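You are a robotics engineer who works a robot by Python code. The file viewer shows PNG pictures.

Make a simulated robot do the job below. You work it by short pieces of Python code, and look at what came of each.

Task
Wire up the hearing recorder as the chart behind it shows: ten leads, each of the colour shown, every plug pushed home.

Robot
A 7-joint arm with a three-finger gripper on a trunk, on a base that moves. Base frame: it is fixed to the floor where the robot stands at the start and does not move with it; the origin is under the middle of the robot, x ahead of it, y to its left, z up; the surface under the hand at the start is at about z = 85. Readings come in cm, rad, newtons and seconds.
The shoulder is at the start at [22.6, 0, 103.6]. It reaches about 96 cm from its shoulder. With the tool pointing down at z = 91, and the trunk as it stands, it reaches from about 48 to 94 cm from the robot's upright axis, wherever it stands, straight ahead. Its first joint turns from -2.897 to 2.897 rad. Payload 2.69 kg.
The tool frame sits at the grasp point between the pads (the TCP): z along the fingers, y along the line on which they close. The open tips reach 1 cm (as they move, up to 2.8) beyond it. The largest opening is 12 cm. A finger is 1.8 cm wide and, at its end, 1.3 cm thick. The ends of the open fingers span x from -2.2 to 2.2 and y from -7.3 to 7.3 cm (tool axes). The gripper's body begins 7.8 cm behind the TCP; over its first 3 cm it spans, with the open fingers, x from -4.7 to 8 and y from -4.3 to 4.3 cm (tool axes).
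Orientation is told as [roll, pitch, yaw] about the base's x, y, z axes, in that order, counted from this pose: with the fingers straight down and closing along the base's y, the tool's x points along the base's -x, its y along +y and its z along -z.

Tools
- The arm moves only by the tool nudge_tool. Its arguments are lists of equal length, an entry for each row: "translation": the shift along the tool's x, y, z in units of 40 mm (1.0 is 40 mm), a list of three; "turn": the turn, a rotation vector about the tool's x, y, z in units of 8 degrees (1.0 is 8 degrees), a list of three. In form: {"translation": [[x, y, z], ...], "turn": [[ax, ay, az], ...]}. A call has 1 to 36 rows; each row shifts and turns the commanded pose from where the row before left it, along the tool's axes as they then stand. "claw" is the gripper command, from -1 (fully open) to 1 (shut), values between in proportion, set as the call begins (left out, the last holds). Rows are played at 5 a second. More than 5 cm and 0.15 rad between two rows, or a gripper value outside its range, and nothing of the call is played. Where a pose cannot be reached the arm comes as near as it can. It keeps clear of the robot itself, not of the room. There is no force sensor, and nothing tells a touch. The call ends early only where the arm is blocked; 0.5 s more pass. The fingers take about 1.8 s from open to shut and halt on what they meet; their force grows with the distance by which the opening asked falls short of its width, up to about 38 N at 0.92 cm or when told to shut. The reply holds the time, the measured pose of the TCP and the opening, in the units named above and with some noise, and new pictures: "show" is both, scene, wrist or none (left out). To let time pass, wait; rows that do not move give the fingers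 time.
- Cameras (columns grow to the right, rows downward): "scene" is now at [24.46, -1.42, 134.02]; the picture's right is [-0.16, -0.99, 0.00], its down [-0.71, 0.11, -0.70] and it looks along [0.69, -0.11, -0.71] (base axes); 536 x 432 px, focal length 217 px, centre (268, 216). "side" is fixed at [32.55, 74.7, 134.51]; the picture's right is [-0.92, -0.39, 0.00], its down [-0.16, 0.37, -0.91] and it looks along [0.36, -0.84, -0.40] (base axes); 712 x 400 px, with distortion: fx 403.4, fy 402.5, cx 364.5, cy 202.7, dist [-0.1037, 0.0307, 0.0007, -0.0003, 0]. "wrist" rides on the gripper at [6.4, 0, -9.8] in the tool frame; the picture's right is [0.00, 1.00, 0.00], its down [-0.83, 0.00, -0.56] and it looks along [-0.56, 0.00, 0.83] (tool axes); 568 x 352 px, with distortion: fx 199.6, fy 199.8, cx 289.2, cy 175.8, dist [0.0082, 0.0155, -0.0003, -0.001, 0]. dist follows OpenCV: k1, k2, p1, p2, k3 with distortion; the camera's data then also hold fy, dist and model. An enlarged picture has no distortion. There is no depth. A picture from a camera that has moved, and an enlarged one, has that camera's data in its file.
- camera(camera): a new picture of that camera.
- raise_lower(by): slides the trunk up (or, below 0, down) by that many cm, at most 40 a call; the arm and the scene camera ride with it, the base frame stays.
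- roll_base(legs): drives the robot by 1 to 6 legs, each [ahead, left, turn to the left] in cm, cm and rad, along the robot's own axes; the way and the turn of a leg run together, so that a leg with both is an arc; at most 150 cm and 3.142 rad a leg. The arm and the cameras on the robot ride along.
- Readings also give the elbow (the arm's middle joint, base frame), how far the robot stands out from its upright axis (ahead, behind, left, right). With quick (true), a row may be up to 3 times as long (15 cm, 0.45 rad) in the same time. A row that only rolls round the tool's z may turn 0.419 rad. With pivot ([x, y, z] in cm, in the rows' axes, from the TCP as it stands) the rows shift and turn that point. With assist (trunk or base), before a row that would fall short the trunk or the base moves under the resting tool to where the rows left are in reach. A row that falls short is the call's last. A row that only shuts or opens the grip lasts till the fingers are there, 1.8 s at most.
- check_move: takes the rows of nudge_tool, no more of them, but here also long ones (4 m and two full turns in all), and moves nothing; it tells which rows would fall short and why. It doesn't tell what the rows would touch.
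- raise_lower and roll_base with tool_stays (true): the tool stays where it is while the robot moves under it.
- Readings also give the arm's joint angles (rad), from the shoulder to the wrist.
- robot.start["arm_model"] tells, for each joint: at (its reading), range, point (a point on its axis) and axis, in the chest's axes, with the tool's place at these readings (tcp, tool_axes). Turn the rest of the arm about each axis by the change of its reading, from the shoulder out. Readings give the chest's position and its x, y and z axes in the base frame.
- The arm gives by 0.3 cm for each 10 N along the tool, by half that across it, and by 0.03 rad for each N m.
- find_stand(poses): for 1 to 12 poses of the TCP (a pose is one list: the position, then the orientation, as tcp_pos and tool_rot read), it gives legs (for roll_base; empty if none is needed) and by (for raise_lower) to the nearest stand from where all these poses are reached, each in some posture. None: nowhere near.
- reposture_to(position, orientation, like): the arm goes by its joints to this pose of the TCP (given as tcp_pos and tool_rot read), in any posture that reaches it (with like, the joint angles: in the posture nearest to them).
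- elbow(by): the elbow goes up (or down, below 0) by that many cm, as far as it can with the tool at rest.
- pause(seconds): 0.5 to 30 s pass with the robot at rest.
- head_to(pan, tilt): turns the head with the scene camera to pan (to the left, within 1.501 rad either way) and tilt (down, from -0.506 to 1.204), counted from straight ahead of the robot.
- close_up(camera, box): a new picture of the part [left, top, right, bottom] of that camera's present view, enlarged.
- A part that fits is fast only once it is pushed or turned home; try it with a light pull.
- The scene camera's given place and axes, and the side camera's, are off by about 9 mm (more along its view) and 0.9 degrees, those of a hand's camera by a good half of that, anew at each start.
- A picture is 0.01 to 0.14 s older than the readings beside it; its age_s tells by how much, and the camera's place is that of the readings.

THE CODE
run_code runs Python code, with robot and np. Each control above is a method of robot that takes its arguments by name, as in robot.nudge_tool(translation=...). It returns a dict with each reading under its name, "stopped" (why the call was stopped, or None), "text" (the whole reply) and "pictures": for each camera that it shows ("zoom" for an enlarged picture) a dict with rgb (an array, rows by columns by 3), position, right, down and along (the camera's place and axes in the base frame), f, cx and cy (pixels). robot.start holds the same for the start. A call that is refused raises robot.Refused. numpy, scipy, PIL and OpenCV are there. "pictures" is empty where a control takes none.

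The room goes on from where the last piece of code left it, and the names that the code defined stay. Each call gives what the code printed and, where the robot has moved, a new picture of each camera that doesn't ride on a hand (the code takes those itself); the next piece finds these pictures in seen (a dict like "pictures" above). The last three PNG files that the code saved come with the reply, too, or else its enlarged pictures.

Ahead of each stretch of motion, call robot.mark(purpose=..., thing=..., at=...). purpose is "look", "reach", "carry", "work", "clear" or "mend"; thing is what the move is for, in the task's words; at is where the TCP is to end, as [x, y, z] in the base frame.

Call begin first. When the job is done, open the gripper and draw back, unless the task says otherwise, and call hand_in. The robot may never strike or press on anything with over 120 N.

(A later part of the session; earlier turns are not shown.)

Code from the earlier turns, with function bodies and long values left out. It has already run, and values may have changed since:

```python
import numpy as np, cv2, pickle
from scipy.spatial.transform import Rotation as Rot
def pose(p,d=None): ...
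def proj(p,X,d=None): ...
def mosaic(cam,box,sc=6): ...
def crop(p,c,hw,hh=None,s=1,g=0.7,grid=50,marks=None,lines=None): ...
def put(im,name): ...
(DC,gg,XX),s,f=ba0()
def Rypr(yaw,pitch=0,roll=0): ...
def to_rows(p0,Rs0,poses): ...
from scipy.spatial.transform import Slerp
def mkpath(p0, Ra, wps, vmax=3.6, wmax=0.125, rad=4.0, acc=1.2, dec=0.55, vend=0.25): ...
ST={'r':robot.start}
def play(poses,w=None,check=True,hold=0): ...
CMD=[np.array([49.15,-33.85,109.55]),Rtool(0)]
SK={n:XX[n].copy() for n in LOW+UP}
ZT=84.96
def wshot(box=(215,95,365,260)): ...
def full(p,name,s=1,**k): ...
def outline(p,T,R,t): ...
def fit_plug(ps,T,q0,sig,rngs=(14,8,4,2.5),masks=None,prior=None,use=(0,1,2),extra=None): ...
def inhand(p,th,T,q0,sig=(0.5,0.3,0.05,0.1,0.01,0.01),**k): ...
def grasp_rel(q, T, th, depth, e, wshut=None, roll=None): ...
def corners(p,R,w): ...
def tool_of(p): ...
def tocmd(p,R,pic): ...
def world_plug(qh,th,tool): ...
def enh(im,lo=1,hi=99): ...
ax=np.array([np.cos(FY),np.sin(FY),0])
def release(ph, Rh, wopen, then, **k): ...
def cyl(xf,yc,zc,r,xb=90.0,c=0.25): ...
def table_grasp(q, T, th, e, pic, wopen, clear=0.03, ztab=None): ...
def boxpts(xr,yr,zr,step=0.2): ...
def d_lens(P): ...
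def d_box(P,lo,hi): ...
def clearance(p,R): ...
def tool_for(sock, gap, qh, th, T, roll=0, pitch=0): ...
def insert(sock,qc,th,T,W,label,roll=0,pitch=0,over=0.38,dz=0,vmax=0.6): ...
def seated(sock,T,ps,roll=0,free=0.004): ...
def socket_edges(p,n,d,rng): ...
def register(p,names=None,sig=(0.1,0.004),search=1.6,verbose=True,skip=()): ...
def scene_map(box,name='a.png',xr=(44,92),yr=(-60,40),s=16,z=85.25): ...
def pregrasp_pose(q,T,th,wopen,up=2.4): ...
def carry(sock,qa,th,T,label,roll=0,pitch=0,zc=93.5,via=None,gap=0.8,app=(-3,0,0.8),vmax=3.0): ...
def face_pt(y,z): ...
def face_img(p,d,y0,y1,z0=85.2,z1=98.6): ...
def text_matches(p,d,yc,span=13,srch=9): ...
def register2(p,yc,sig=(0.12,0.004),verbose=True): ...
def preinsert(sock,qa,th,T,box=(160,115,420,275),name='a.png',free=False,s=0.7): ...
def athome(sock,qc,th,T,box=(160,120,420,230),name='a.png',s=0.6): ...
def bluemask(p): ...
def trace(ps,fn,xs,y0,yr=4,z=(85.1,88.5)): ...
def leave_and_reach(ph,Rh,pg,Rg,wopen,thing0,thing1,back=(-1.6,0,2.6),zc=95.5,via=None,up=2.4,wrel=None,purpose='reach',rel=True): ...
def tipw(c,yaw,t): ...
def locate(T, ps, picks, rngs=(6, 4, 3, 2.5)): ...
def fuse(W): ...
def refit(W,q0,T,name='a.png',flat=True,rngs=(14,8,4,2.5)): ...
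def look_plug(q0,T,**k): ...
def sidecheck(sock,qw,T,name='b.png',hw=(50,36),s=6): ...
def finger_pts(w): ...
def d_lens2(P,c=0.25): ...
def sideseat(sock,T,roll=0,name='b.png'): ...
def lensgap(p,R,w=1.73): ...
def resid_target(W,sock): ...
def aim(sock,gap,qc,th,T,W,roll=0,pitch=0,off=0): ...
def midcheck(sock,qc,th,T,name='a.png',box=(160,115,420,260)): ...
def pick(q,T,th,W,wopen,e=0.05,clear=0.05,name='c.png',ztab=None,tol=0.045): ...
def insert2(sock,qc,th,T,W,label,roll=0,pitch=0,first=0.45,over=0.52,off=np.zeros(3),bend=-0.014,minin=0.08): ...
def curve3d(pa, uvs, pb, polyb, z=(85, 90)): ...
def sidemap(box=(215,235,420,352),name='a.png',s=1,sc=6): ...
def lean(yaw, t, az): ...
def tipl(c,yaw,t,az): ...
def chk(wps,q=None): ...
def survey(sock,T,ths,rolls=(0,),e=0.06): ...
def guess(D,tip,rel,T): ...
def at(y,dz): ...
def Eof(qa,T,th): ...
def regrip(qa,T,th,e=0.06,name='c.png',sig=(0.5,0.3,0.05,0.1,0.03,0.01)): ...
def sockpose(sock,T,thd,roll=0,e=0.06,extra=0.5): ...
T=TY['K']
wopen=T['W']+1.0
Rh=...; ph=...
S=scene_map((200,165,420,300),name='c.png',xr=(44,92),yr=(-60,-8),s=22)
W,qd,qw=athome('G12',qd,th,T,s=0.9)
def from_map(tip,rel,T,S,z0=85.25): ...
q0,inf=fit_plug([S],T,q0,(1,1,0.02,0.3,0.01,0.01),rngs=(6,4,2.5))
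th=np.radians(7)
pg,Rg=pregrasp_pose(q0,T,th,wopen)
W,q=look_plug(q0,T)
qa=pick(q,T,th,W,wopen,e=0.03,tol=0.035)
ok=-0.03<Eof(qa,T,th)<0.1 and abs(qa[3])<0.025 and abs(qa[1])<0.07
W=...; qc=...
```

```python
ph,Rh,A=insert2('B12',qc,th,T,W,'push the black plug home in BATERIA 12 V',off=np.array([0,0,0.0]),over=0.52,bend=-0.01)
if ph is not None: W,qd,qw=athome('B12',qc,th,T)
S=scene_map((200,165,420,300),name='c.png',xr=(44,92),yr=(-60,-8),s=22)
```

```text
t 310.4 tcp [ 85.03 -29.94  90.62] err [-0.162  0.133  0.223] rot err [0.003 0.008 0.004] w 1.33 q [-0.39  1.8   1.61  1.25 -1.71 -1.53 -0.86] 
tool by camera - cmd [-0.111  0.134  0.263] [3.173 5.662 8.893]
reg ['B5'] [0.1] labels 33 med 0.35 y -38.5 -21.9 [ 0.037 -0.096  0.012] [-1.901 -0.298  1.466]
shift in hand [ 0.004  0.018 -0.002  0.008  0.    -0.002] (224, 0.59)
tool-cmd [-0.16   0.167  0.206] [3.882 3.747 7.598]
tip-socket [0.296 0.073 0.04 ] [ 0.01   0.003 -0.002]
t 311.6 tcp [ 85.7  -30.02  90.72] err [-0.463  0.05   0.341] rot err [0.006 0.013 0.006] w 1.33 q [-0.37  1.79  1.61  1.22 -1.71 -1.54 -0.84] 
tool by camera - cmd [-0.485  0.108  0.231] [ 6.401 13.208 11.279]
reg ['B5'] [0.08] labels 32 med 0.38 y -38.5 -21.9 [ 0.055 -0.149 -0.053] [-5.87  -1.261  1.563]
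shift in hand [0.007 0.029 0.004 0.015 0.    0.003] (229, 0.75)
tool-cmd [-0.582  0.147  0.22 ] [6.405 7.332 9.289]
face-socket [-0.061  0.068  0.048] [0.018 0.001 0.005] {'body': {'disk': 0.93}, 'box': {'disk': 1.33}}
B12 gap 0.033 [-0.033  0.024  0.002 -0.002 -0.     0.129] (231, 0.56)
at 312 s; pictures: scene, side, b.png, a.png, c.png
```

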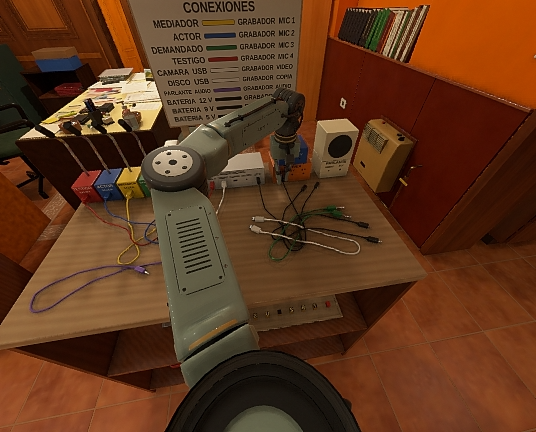

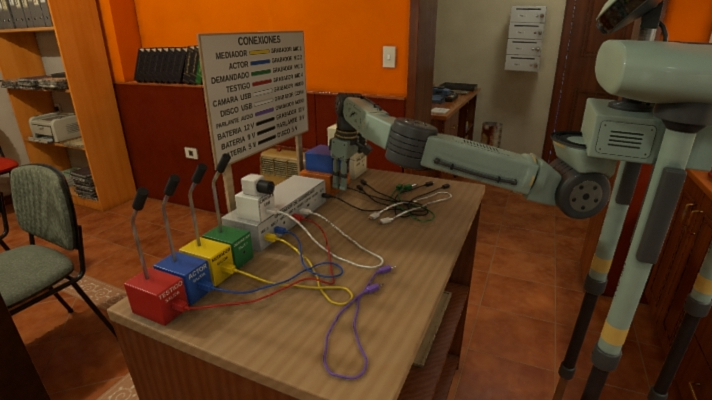

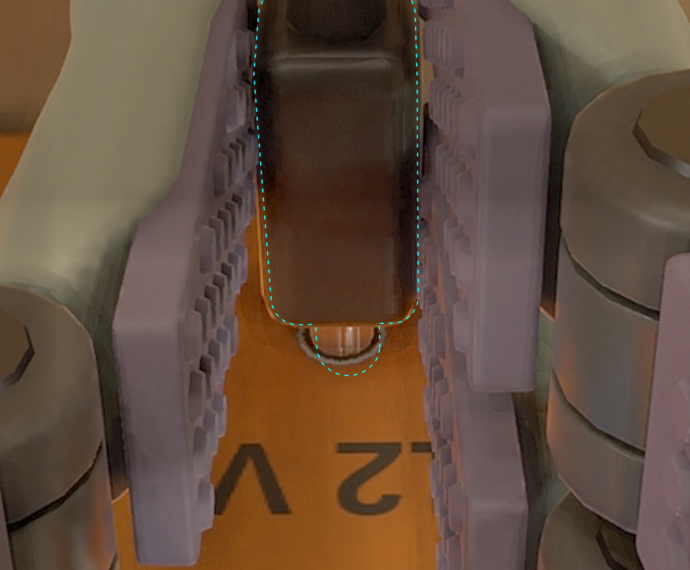

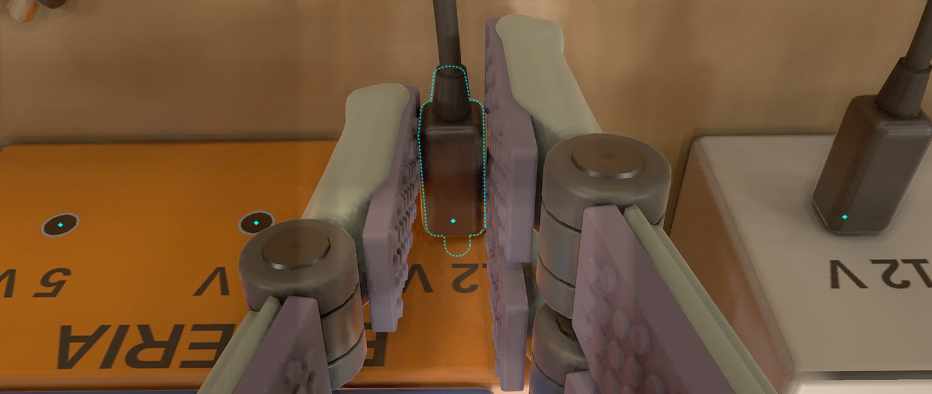

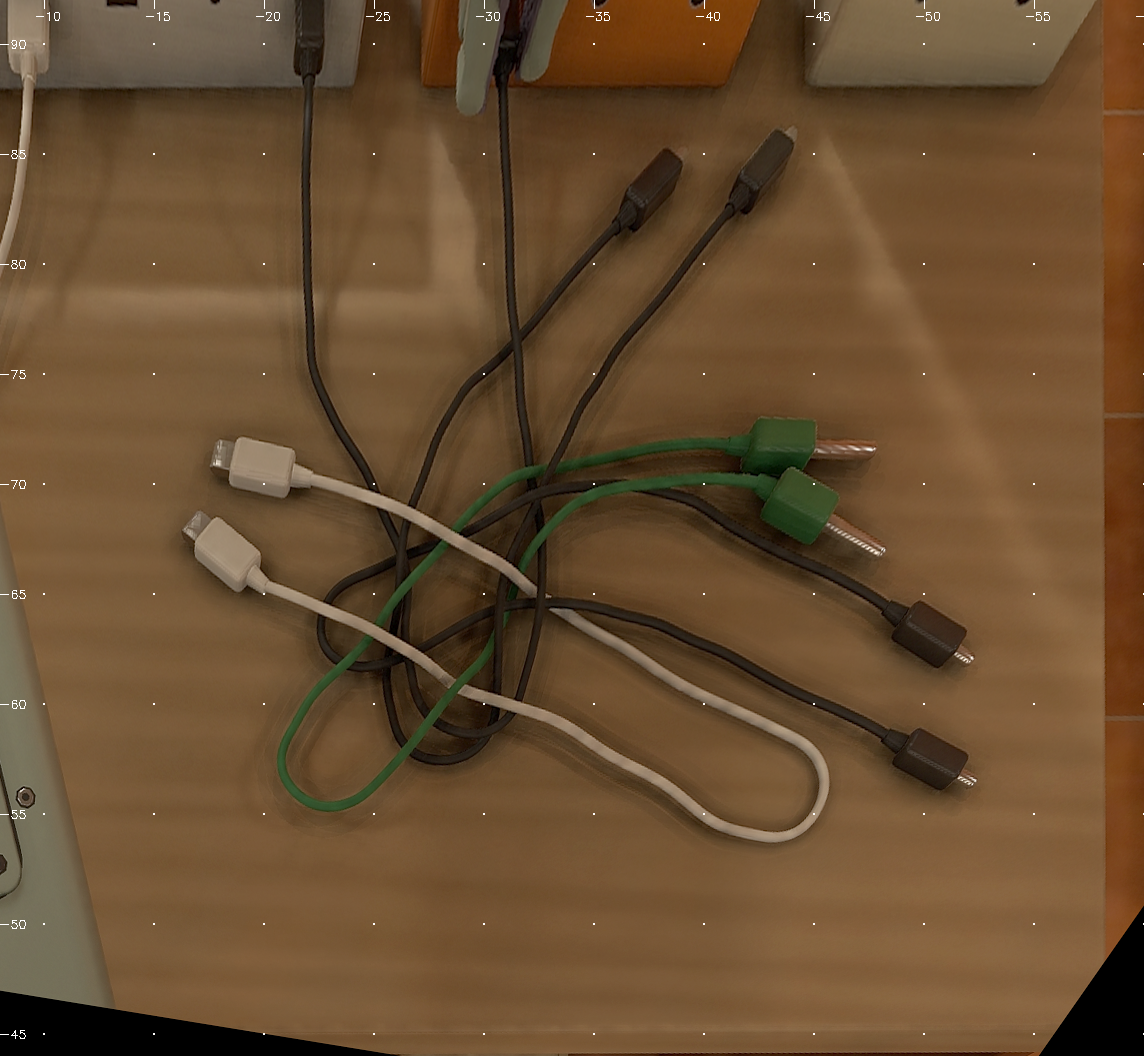

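```python
q0=from_map((85.4,-39.2),(81.9,-36.0),T,S)
q0,inf=fit_plug([S],T,q0,(1,1,0.02,0.3,0.01,0.01),rngs=(6,4,2.5)); print(q0,inf)
th=np.radians(7)
pg,Rg=pregrasp_pose(q0,T,th,wopen); print(pg,clearance(pg,Rg),clearance(pg+[0,0,2.4],Rg))
p0=ph-ax*0.04; pc=ph+[-1.8,0,2.7]
mid=Slerp([0,1],Rot.from_matrix([Rh,Rg]))
wps=[(pc,Rh),(np.array([81.5,-33,94.0]),mid(0.5).as_matrix()),(pg+[0,0,2.4],Rg)]
path=mkpath(p0,Rh,wps,vmax=3.0,rad=2.5,acc=0.7,dec=0.5)
print([min([9]+[x for v in clearance(p,R).values() for x in v.values()]) for p,R in path])
```

```text
len 4.71 model 4.47
[ 83.948 -38.341  85.561  -0.753  -0.     -0.   ] (40, 0.09)
[ 82.071 -36.583  88.001] {'body': {'disk': 1.92}, 'box': {}, 'ring': {}} {'body': {'disk': 1.92}, 'box': {}, 'ring': {}}
[1.26, 9, 9, 9, 9, 9, 9, 9, 9, 9, 2.0, 1.92]
at 312 s; pictures: none, as the robot has not moved
```

```python
def run_leave(path,ph,Rh,wopen,thing0,thing1,pg,rise=2.0,wrel=None):
    k=next(i for i,(p,R) in enumerate(path) if p[2]>ph[2]+rise)+1
    tr,tu=to_rows(CMD[0],CMD[1],(path[::2]+[path[-1]])[:36]); c=robot.check_move(translation=tr,turn=tu)
    if 'every row' not in c['text']: raise RuntimeError(c['text'])
    robot.mark(purpose='clear',thing=thing0,at=path[k-1][0].tolist()); play([(ph-ax*0.04,Rh)]*3+path[:k],w=wrel or wopen,check=False)
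    robot.mark(purpose='reach',thing=thing1,at=pg.tolist()); return play(path[k:],w=wopen)
r=run_leave(path,ph,Rh,wopen,'black plug in BATERIA 12 V','black plug for BATERIA 9 V',pg)
W,q=look_plug(q0,T)
_=sideseat('B12',T)
```

```text
t 313.2 tcp [ 83.61 -30.49  93.03] err [0.038 0.172 0.016] rot err [-0.001 -0.003  0.004] w 2.19 q [-0.41  1.83  1.56  1.31 -1.72 -1.56 -0.88] 
t 315.3 tcp [ 82.11 -36.58  90.4 ] err [ 0.039  0.003 -0.001] rot err [ 0.002  0.002 -0.   ] w 2.19 q [-0.33  1.75  1.54  1.3  -1.71 -1.54 -0.23] 
tool by camera - cmd [ 0.054 -0.035  0.029] [0.372 2.163 5.226]
plug [ 83.851 -38.381  85.562  -0.754   0.     -0.   ] moved [-0.097 -0.04   0.001 -0.001  0.    -0.   ] (254, 0.27) low 84.961
B12 gap 0.008 [-0.008 -0.001  0.002  0.     0.    -0.003] (52, 0.09)
at 315 s; pictures: scene, side, a.png, b.png
```

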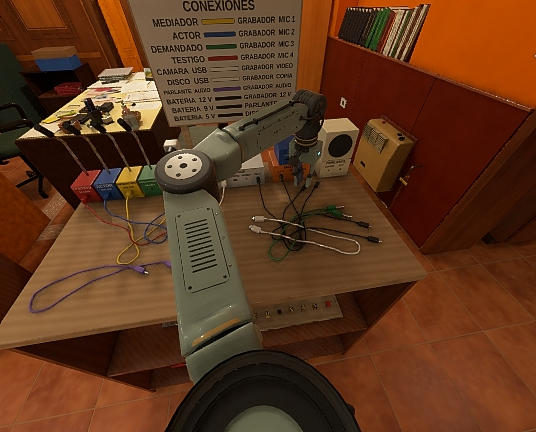

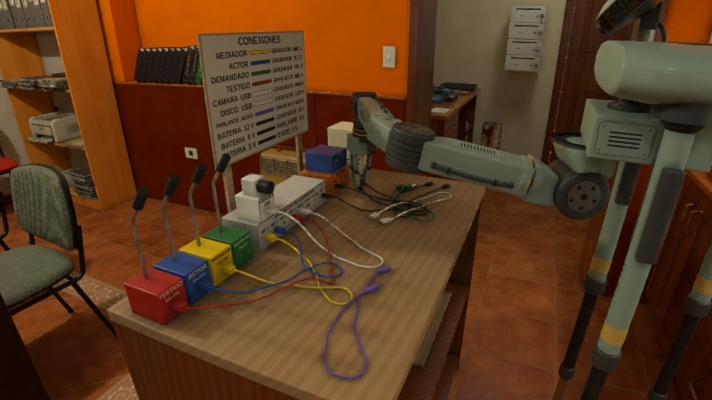

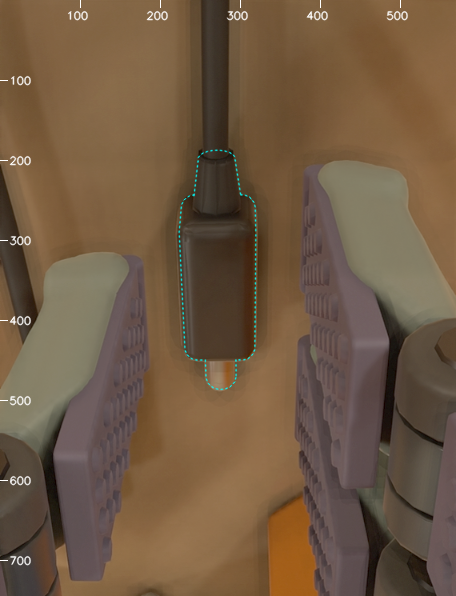

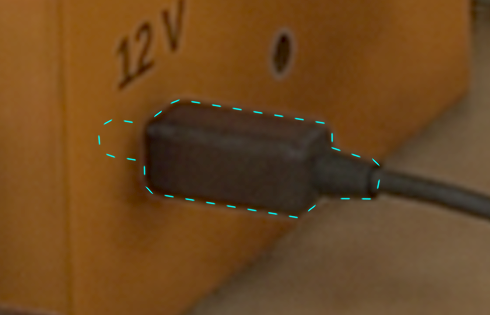

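```python
def okgrip(qa,T,th,lo=-0.03,hi=0.1):
    o=lo<Eof(qa,T,th)<hi and abs(qa[3])<0.025 and abs(qa[1])<0.07 and abs(ST['r']['width']-T['W'])<0.2; print('grip ok',o); return o
qa=pick(q,T,th,W,wopen,e=0.03,tol=0.035)
if okgrip(qa,T,th):
    r=carry('B9',qa,th,T,'black plug to BATERIA 9 V',vmax=2.0,app=(-1.6,-0.2,0.2))
    W,qc,qw=preinsert('B9',qa,th,T)
    _=sidecheck('B9',qw,T)
```

```text
depth 0.21
t 316.4 tcp [ 82.06 -36.63  87.87] err [ 0.089  0.001 -0.144] rot err [0.003 0.002 0.006] w 2.19 q [-0.34  1.73  1.57  1.32 -1.7  -1.5  -0.24] 
tool by camera - cmd [0.113 0.122 0.051] [0.306 2.979 7.734]
open: vs plan [-0.038  0.006  0.    -0.01   0.    -0.   ] (226, 0.37) e -0.008
t 316.6 tcp [ 82.05 -36.63  87.87] err [ 0.086 -0.048 -0.144] rot err [0.003 0.002 0.006] w 2.19 q [-0.34  1.73  1.57  1.32 -1.7  -1.5  -0.24] 
tool by camera - cmd [0.11  0.074 0.051] [0.381 2.945 7.758]
open: vs plan [ 0.009  0.007 -0.001 -0.012  0.    -0.   ] (233, 0.37) e 0.039
t 317.6 tcp [ 82.06 -36.65  87.95] err [ 0.096 -0.068 -0.064] rot err [0.003 0.002 0.006] w 1.31 q [-0.34  1.73  1.57  1.32 -1.69 -1.5  -0.24] 
tool by camera - cmd [ 0.048  0.103 -0.015] [2.098 2.422 8.38 ]
in hand [ 2.618 -0.069 -2.456 -0.041  0.001 -0.002] vs plan [ 0.077 -0.069  0.004 -0.041  0.001 -0.002] (224, 0.53) e 0.107
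grip ok False
at 318 s; pictures: scene, side, c.png
```

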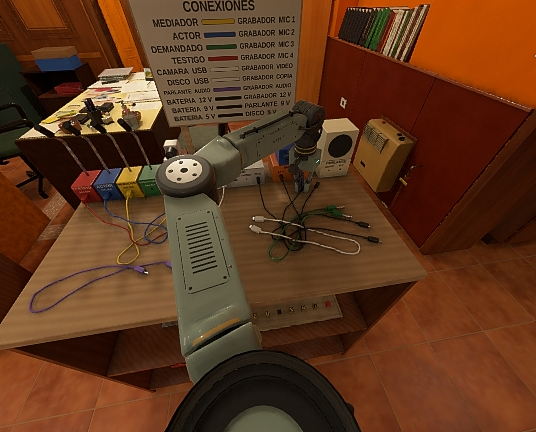

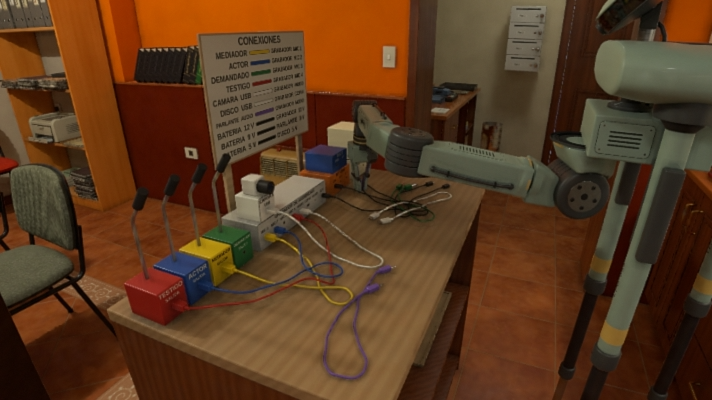

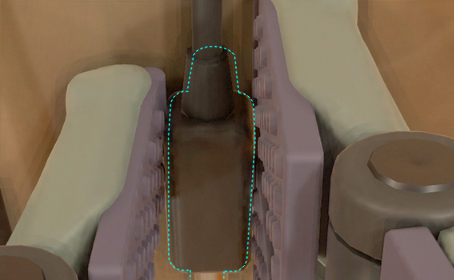

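```python
W2=wshot((255,125,325,200))
qb,inf,hv=inhand(W2,th,T,np.array([2.55,-0.02,-2.455,-0.003,0,0]),sig=(0.5,0.02,0.02,0.005,0.005,0.005),rngs=(4,2.5)); print(qb,inf,Eof(qb,T,th))
full(W2,'a.png',s=2.2,g=0.45,grid=0)
full(W2,'b.png',s=2.2,g=0.45,grid=0,lines=outline(hv,T,Rypr(*qb[3:]),qb[:3]))
```

```text
tool by camera - cmd [ 0.048  0.103 -0.015] [2.098 2.422 8.38 ]
[ 2.601 -0.016 -2.447  0.001  0.     0.   ] (263, 0.66) 0.08984357269987608
at 318 s; pictures: a.png, b.png
```

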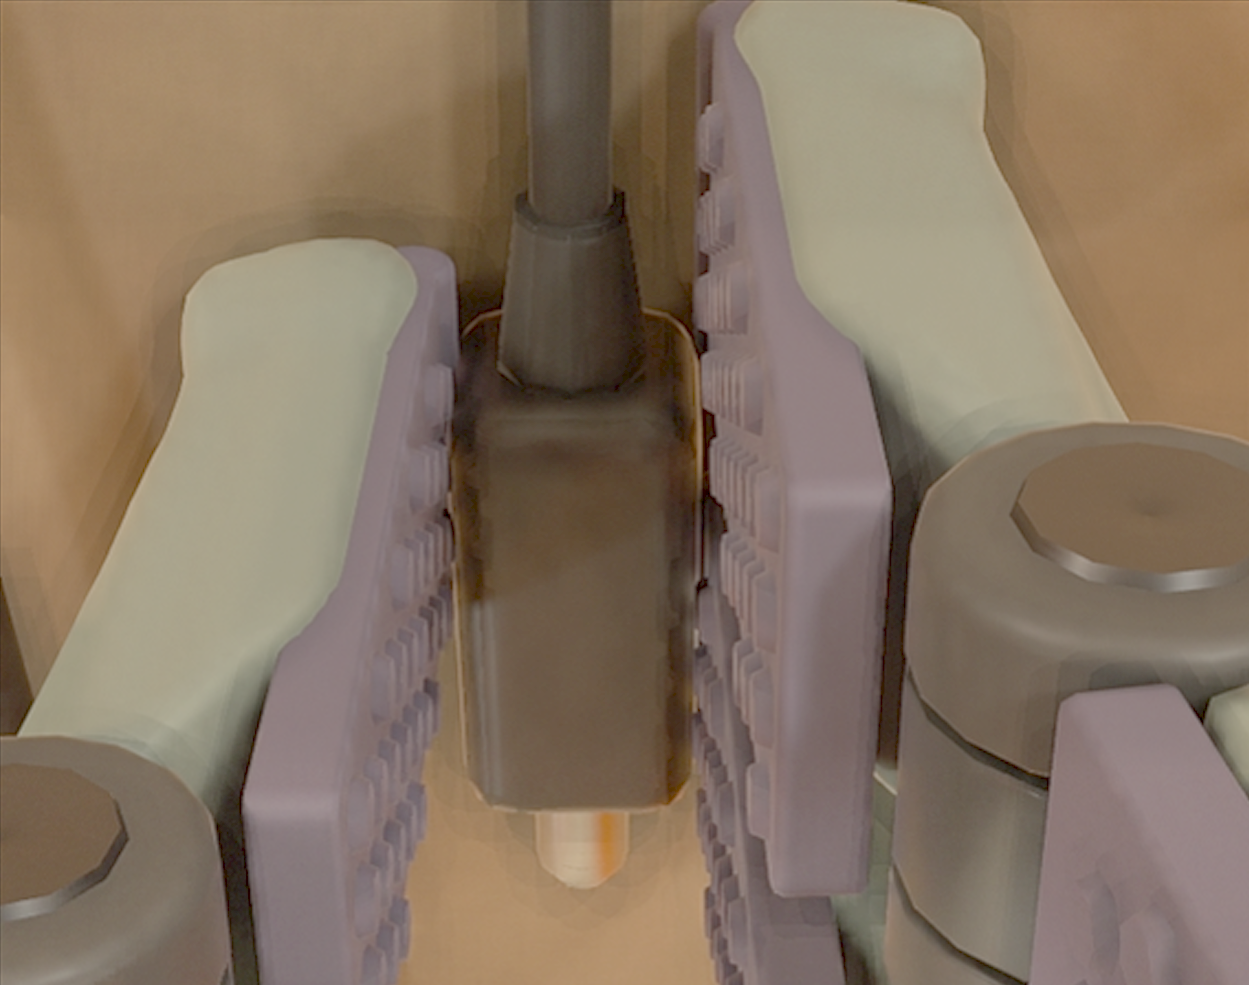

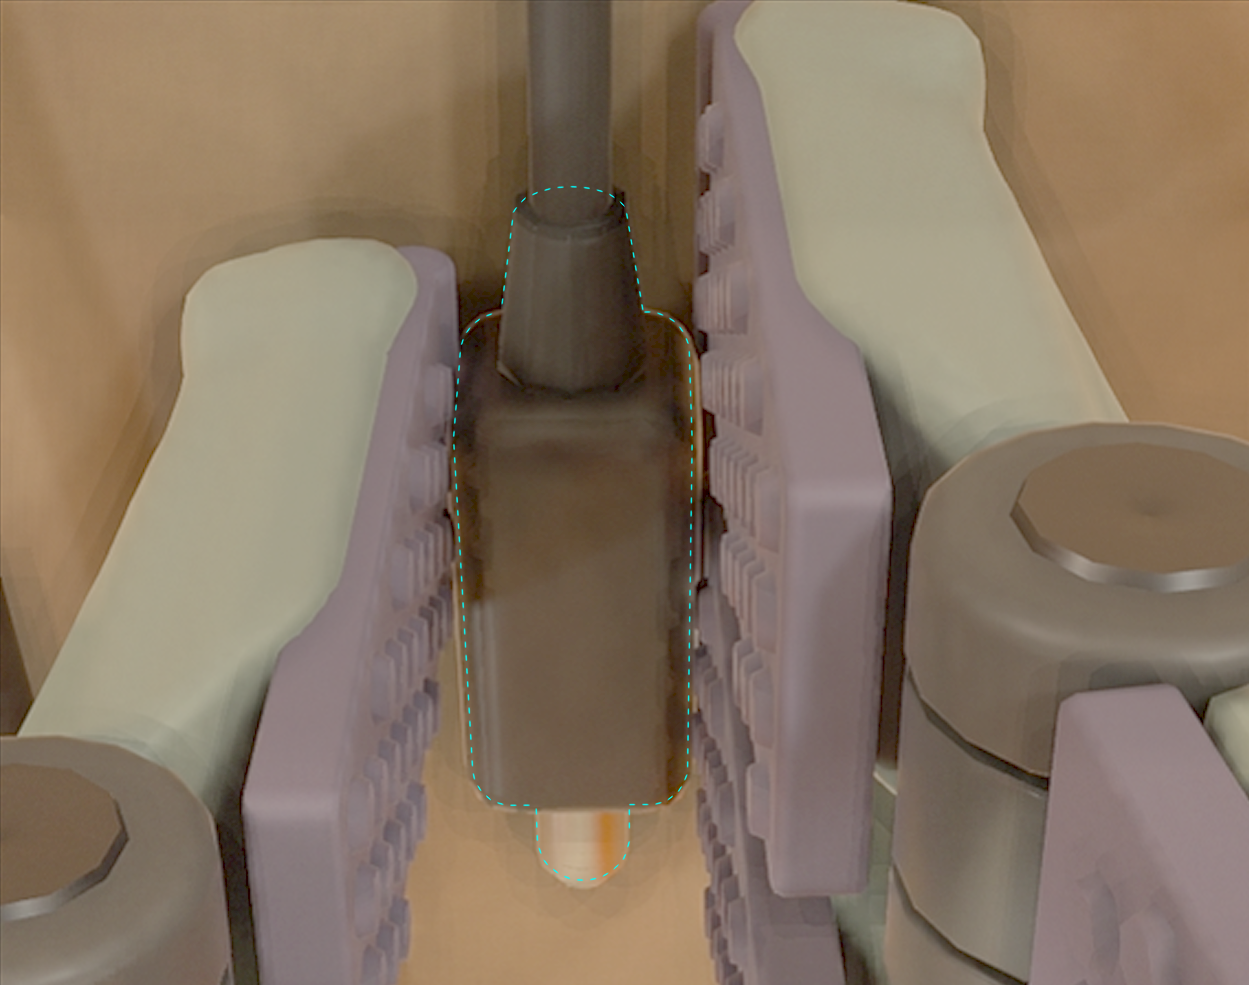

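```python
def inhandK(W,th,T,qa,yaw=0.0):
    q0=np.array(qa,float); q0[1]=-0.018; q0[3]=yaw; q0[5]=0
    return inhand(W,th,T,q0,sig=(0.3,0.01,0.02,0.003,0.005,0.003),rngs=(6,4,2.5))
def preK(sock,qa,th,T,box=(160,115,420,275),name='a.png',s=0.7):
    W=wshot(box); register2(W,SK[sock][1])
    qc,inf,hv=inhandK(W,th,T,qa); print('in hand',qc,'shift',qc-qa,inf,'e',round(Eof(qc,T,th),3),'width',ST['r']['width'])
    tl=tool_of(W); print('tool-cmd',tl[0]-CMD[0],Rot.from_matrix(tl[1]@CMD[1].T).as_rotvec()*1000)
    qw=world_plug(qc,th,tl); tip=qw[:3]+Rypr(*qw[3:])[:,0]*T['pl']; print('tip-socket',tip-SK[sock],'ypr',qw[3:])
    full(W,name,s=s,lines=outline(W,T,Rypr(*qw[3:]),qw[:3]),g=0.6,marks=[proj(W,SK[n],W['d']) for n in SK],grid=0)
    c=proj(W,qw[:3],W['d']); put(crop(W,c-[0,60],130,190,s=2.2,g=0.5,grid=0,lines=outline(W,T,Rypr(*qw[3:]),qw[:3]),marks=[proj(W,SK[sock],W['d'])]),'c.png')
    return W,qc,qw
qa=qb
r=carry('B9',qa,th,T,'black plug to BATERIA 9 V',vmax=2.0,app=(-1.6,-0.2,0.2))
W,qc,qw=preK('B9',qa,th,T)
_=sidecheck('B9',qw,T)
```

```text
t 320.4 tcp [ 83.83 -34.09  90.46] err [-0.049  0.073 -0.102] rot err [-0.002  0.004 -0.002] w 1.31 q [-0.32  1.8   1.6   1.26 -1.7  -1.54 -0.94] 
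tool by camera - cmd [ 0.017  0.13  -0.001] [-2.159 -0.885  3.13 ]
reg ['B9'] [0.12] labels 6 med 0.56 y -35.5 -33.7 [ 0.007 -0.047  0.016] [ 0.727 -3.196 -2.14 ]
in hand [ 2.614 -0.015 -2.443  0.001  0.001 -0.   ] shift [ 0.014  0.002  0.004  0.001  0.001 -0.   ] (266, 0.59) e 0.103 width 1.31
tool-cmd [-0.014  0.1   -0.049] [-5.977 -0.16   2.661]
tip-socket [-0.8    0.095 -0.045] ypr [ 0.006  0.    -0.006]
at 321 s; pictures: scene, side, a.png, c.png, b.png
```

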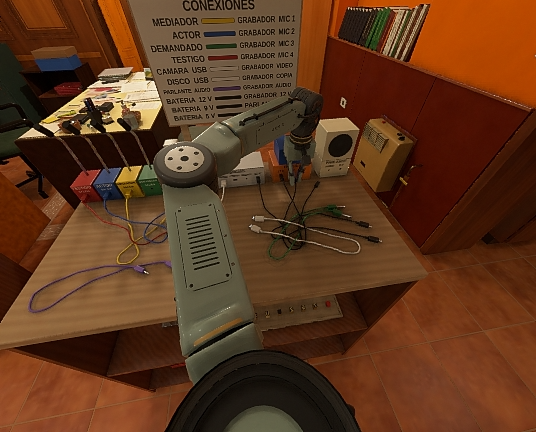

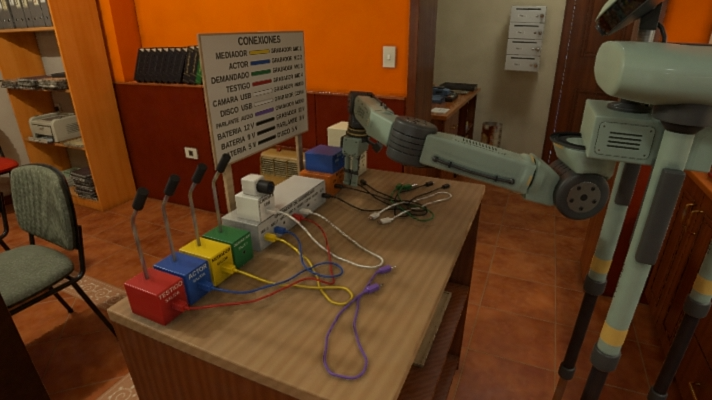

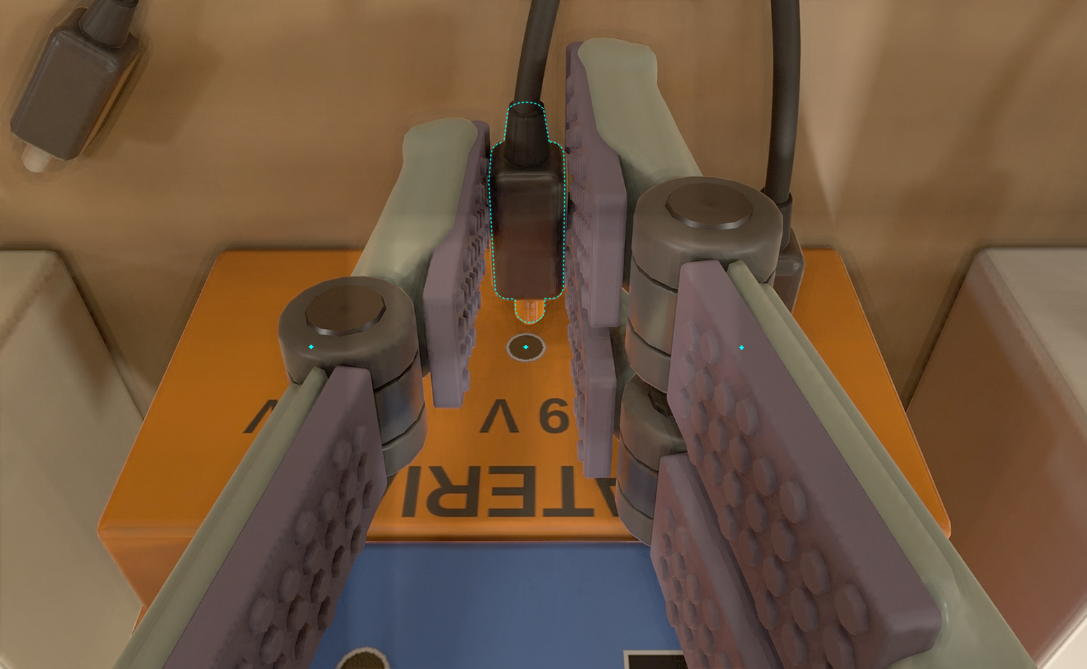

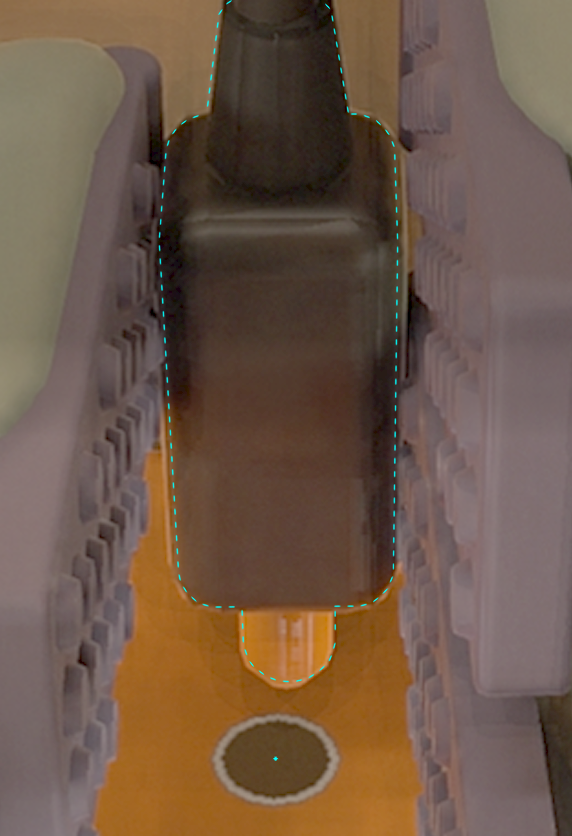

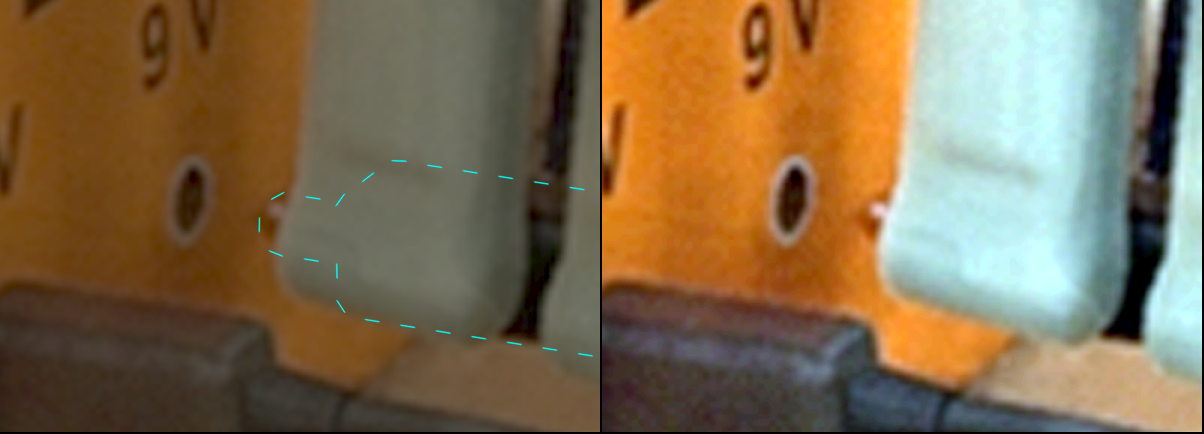

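```python
ph,Rh,A=insert2('B9',qc,th,T,W,'push the black plug home in BATERIA 9 V',off=np.array([0,0,0.0]),over=0.52,bend=-0.01)
if ph is not None: W,qd,qw=athome('B9',qc,th,T)
S=scene_map((200,165,420,300),name='c.png',xr=(44,92),yr=(-60,-8),s=22)
```

```text
t 321.8 tcp [ 84.9  -34.22  90.56] err [-0.216  0.04  -0.028] rot err [0.002 0.009 0.002] w 1.31 q [-0.29  1.79  1.61  1.19 -1.69 -1.55 -0.91] 
tool by camera - cmd [-0.117  0.112  0.039] [1.867 6.366 5.251]
no sockets []
reg [] [] labels 4 med 0.11 y -39.1 -34.9 [-0.002 -0.083  0.007] [1.062 0.148 1.352]
shift in hand [-0.008 -0.023 -0.001 -0.018  0.     0.002] (208, 0.63)
tool-cmd [-0.185  0.112 -0.028] [2.866 7.432 4.334]
tip-socket [ 0.252  0.001 -0.008] [-0.014  0.003  0.011]
t 322.8 tcp [ 85.53 -34.15  90.54] err [-0.557  0.108 -0.03 ] rot err [0.004 0.018 0.002] w 1.31 q [-0.27  1.8   1.63  1.15 -1.71 -1.55 -0.88] 
tool by camera - cmd [-0.474  0.125  0.01 ] [ 3.785 16.353  7.667]
no sockets []
reg [] [] labels 6 med 0.19 y -39.1 -39.1 [-0.086 -0.047  0.125] [-1.792  0.492  1.153]
shift in hand [ 0.008 -0.03   0.005 -0.019 -0.    -0.   ] (220, 0.47)
tool-cmd [-0.412  0.045 -0.104] [ 4.911 14.564  7.104]
face-socket [ 0.095 -0.045 -0.098] [-0.012  0.005  0.011] {'body': {'disk': 0.73}, 'box': {'disk': 1.15}}
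B9 gap -0.031 [ 0.031 -0.007  0.002  0.001 -0.     0.089] (239, 0.55)
at 323 s; pictures: scene, side, b.png, a.png, c.png
```

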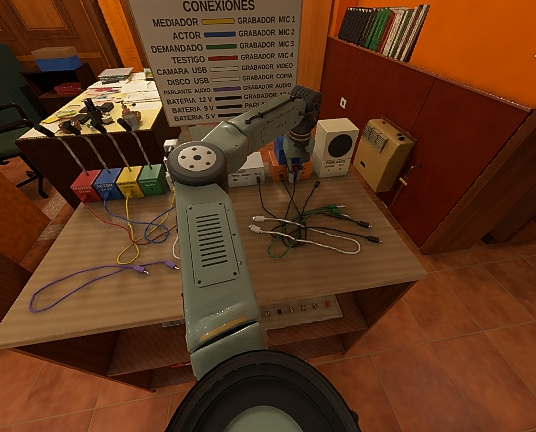

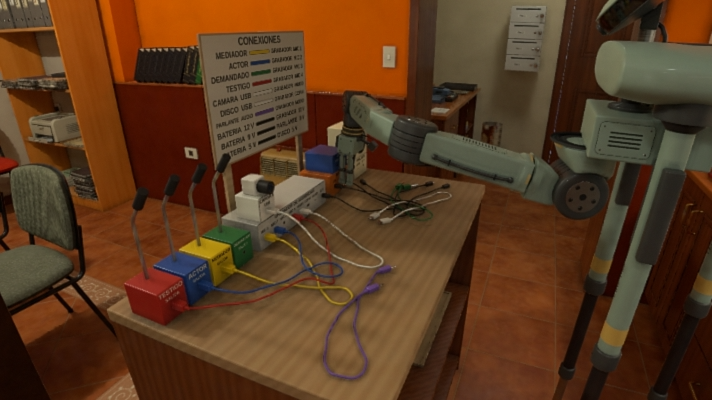

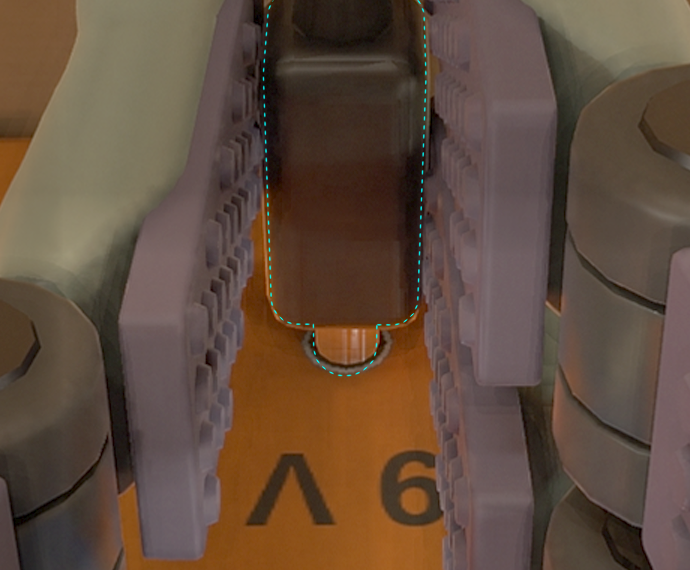

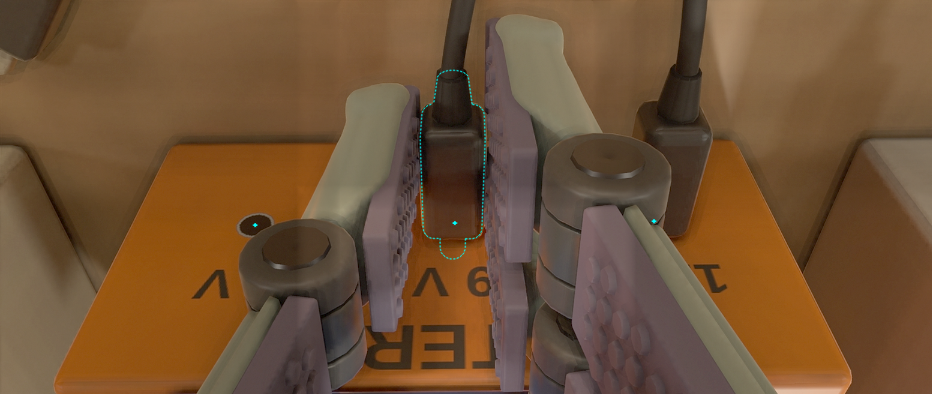

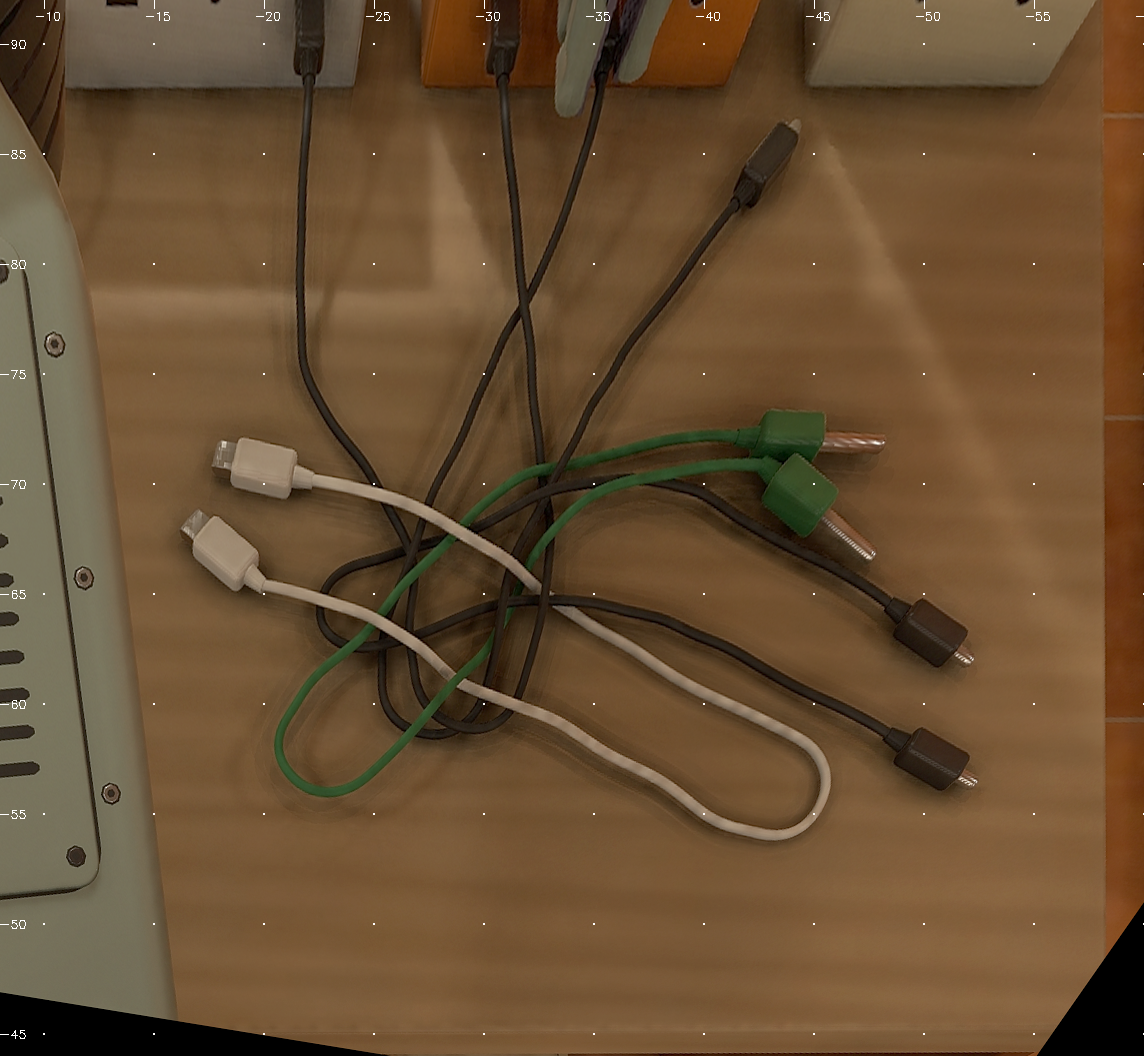

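```python
q0=from_map((86.55,-44.35),(82.8,-41.45),T,S)
q0,inf=fit_plug([S],T,q0,(1,1,0.02,0.3,0.01,0.01),rngs=(6,4,2.5)); print(q0,inf)
th=np.radians(14)
pg,Rg=pregrasp_pose(q0,T,th,wopen); print(pg,clearance(pg,Rg),clearance(pg+[0,0,2.4],Rg), corners(pg,Rg,wopen).max(0))
p0=ph-ax*0.04; pc=ph+[-1.8,0,2.7]
mid=Slerp([0,1],Rot.from_matrix([Rh,Rg]))
wps=[(pc,Rh),(np.array([82.2,-38.3,94.0]),mid(0.55).as_matrix()),(pg+[0,0,2.4],Rg)]
path=mkpath(p0,Rh,wps,vmax=3.0,rad=2.5,acc=0.7,dec=0.5)
mc=lambda path:[min([9]+[x for v in clearance(p,R).values() for x in v.values()]) for p,R in path]
print(mc(path))
D=mosaic('side',[322,115,372,185]); D['d']=DC['D'].copy()
box=np.array([[88.25,-55.3,85],[88.25,-42.9,85],[88.25,-42.9,103],[88.25,-55.3,103],[88.25,-55.3,85]])
full(S,'a.png',s=0.5); Sp=mosaic('scene',[300,105,375,190]); Sp['d']=S['d'].copy(); full(Sp,'a.png',s=2,marks=[proj(Sp,x,Sp['d']) for x in box],grid=0)
full(D,'b.png',s=2,marks=[proj(D,x,D['d']) for x in box],grid=0)
```

```text
len 4.71 model 4.47
[ 85.15  -43.462  85.562  -0.664  -0.     -0.   ] (39, 0.16)
[ 82.909 -41.709  88.204] {'body': {}, 'box': {}, 'ring': {}} {'body': {}, 'box': {}, 'ring': {}} [ 86.6   -38.911  86.055]
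[1.48, 9, 9, 9, 9, 9, 9, 9, 9, 9, 9]
at 323 s; pictures: a.png, b.png
```

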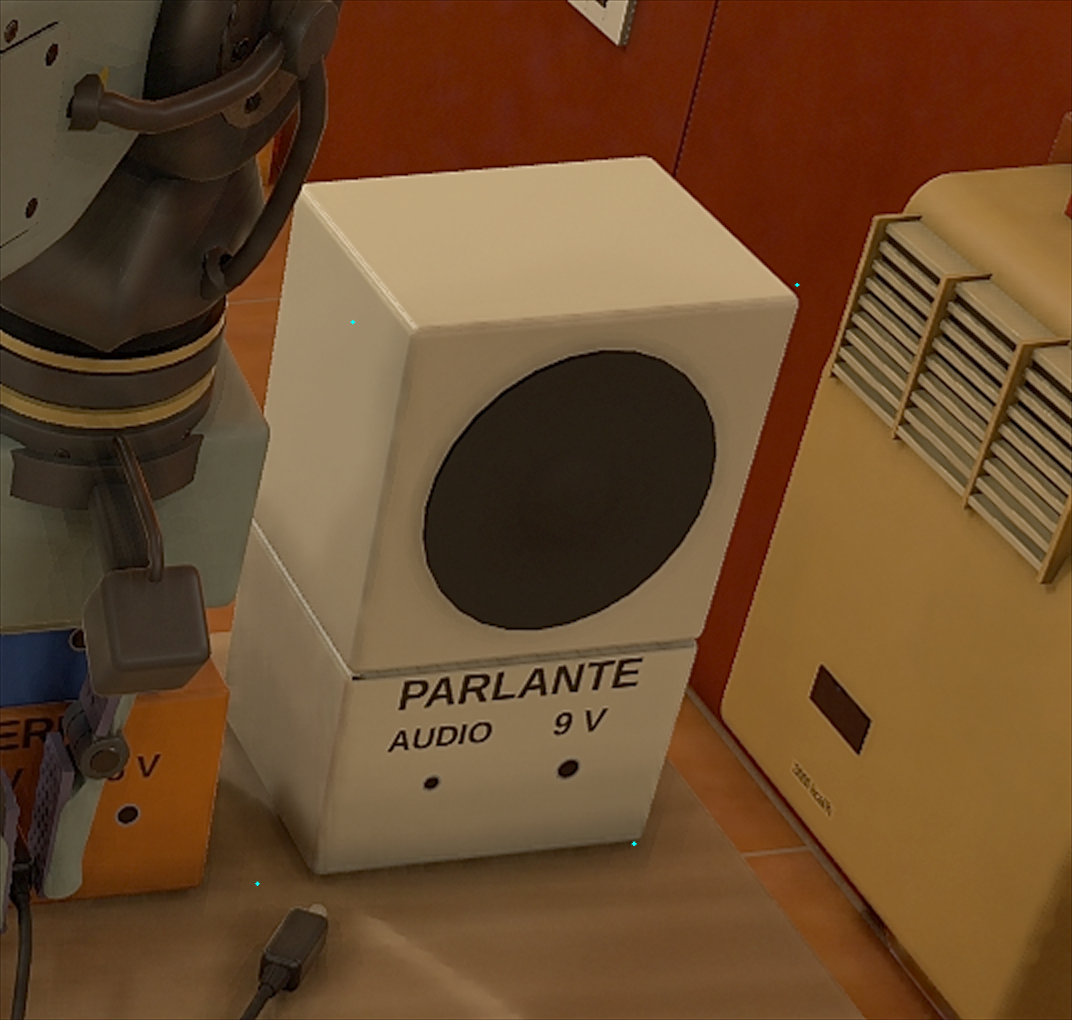

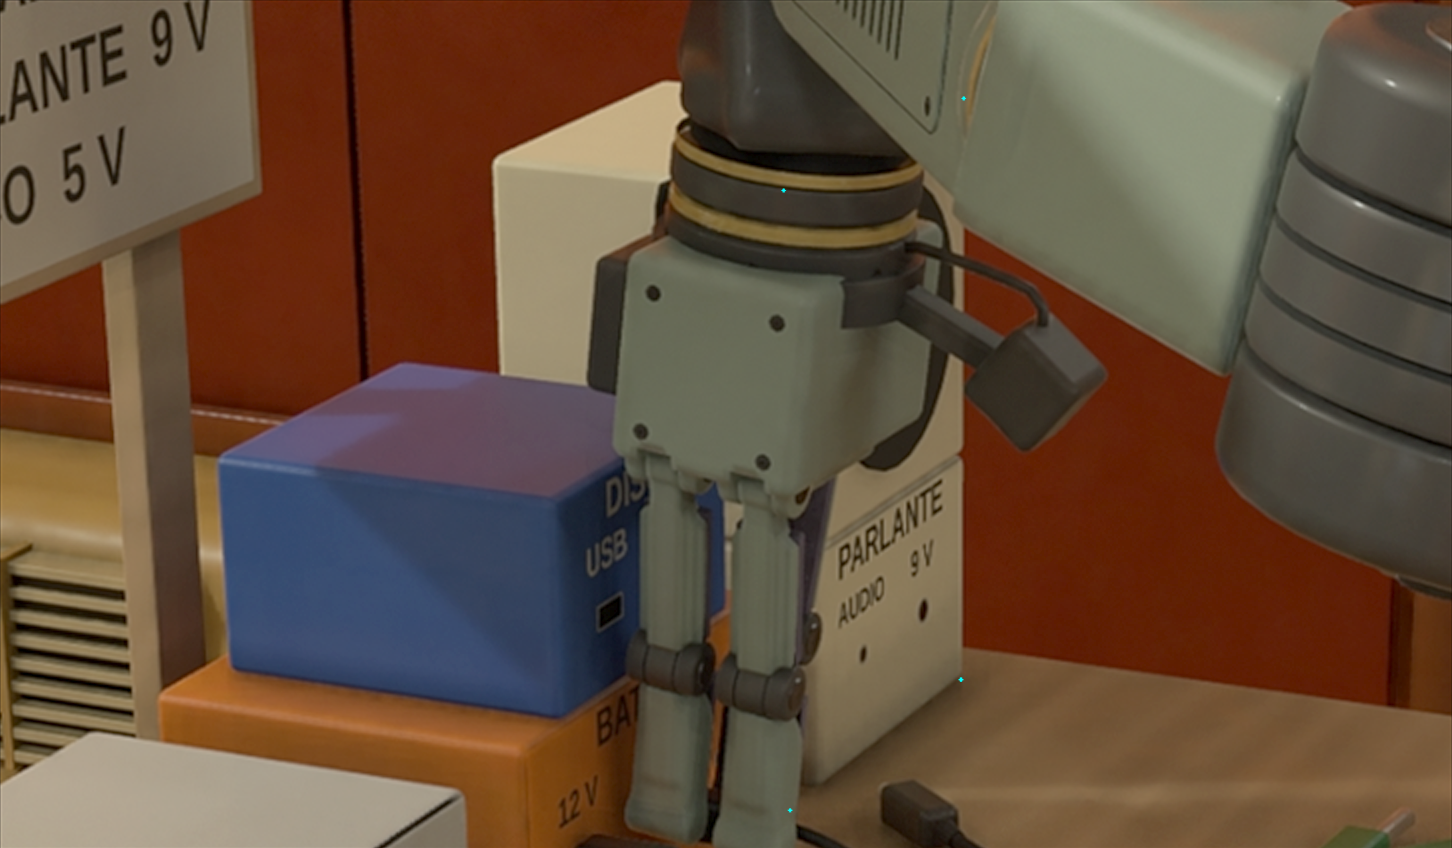

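```python
r=run_leave(path,ph,Rh,wopen,'black plug in BATERIA 9 V','black plug for PARLANTE 9 V',pg)
W,q=look_plug(q0,T)
_=sideseat('B9',T)
```

```text
t 324.5 tcp [ 83.53 -35.18  93.3 ] err [-0.071 -0.039  0.084] rot err [ 0.005 -0.001  0.002] w 2.19 q [-0.29  1.84  1.58  1.23 -1.72 -1.58 -0.92] 
t 326.6 tcp [ 82.78 -41.69  90.59] err [-0.129  0.019 -0.014] rot err [ 0.002 -0.004  0.005] w 2.19 q [-0.28  1.76  1.55  1.32 -1.65 -1.41 -0.4 ] 
tool by camera - cmd [-0.013  0.038  0.057] [-4.951 -3.649  5.157]
plug [ 85.032 -43.573  85.561  -0.682   0.001   0.002] moved [-0.118 -0.111 -0.001 -0.018  0.001  0.002] (242, 0.31) low 84.961
B9 gap 0.004 [-0.004 -0.003  0.006  0.     0.     0.001] (51, 0.23)
at 327 s; pictures: scene, side, a.png, b.png
```

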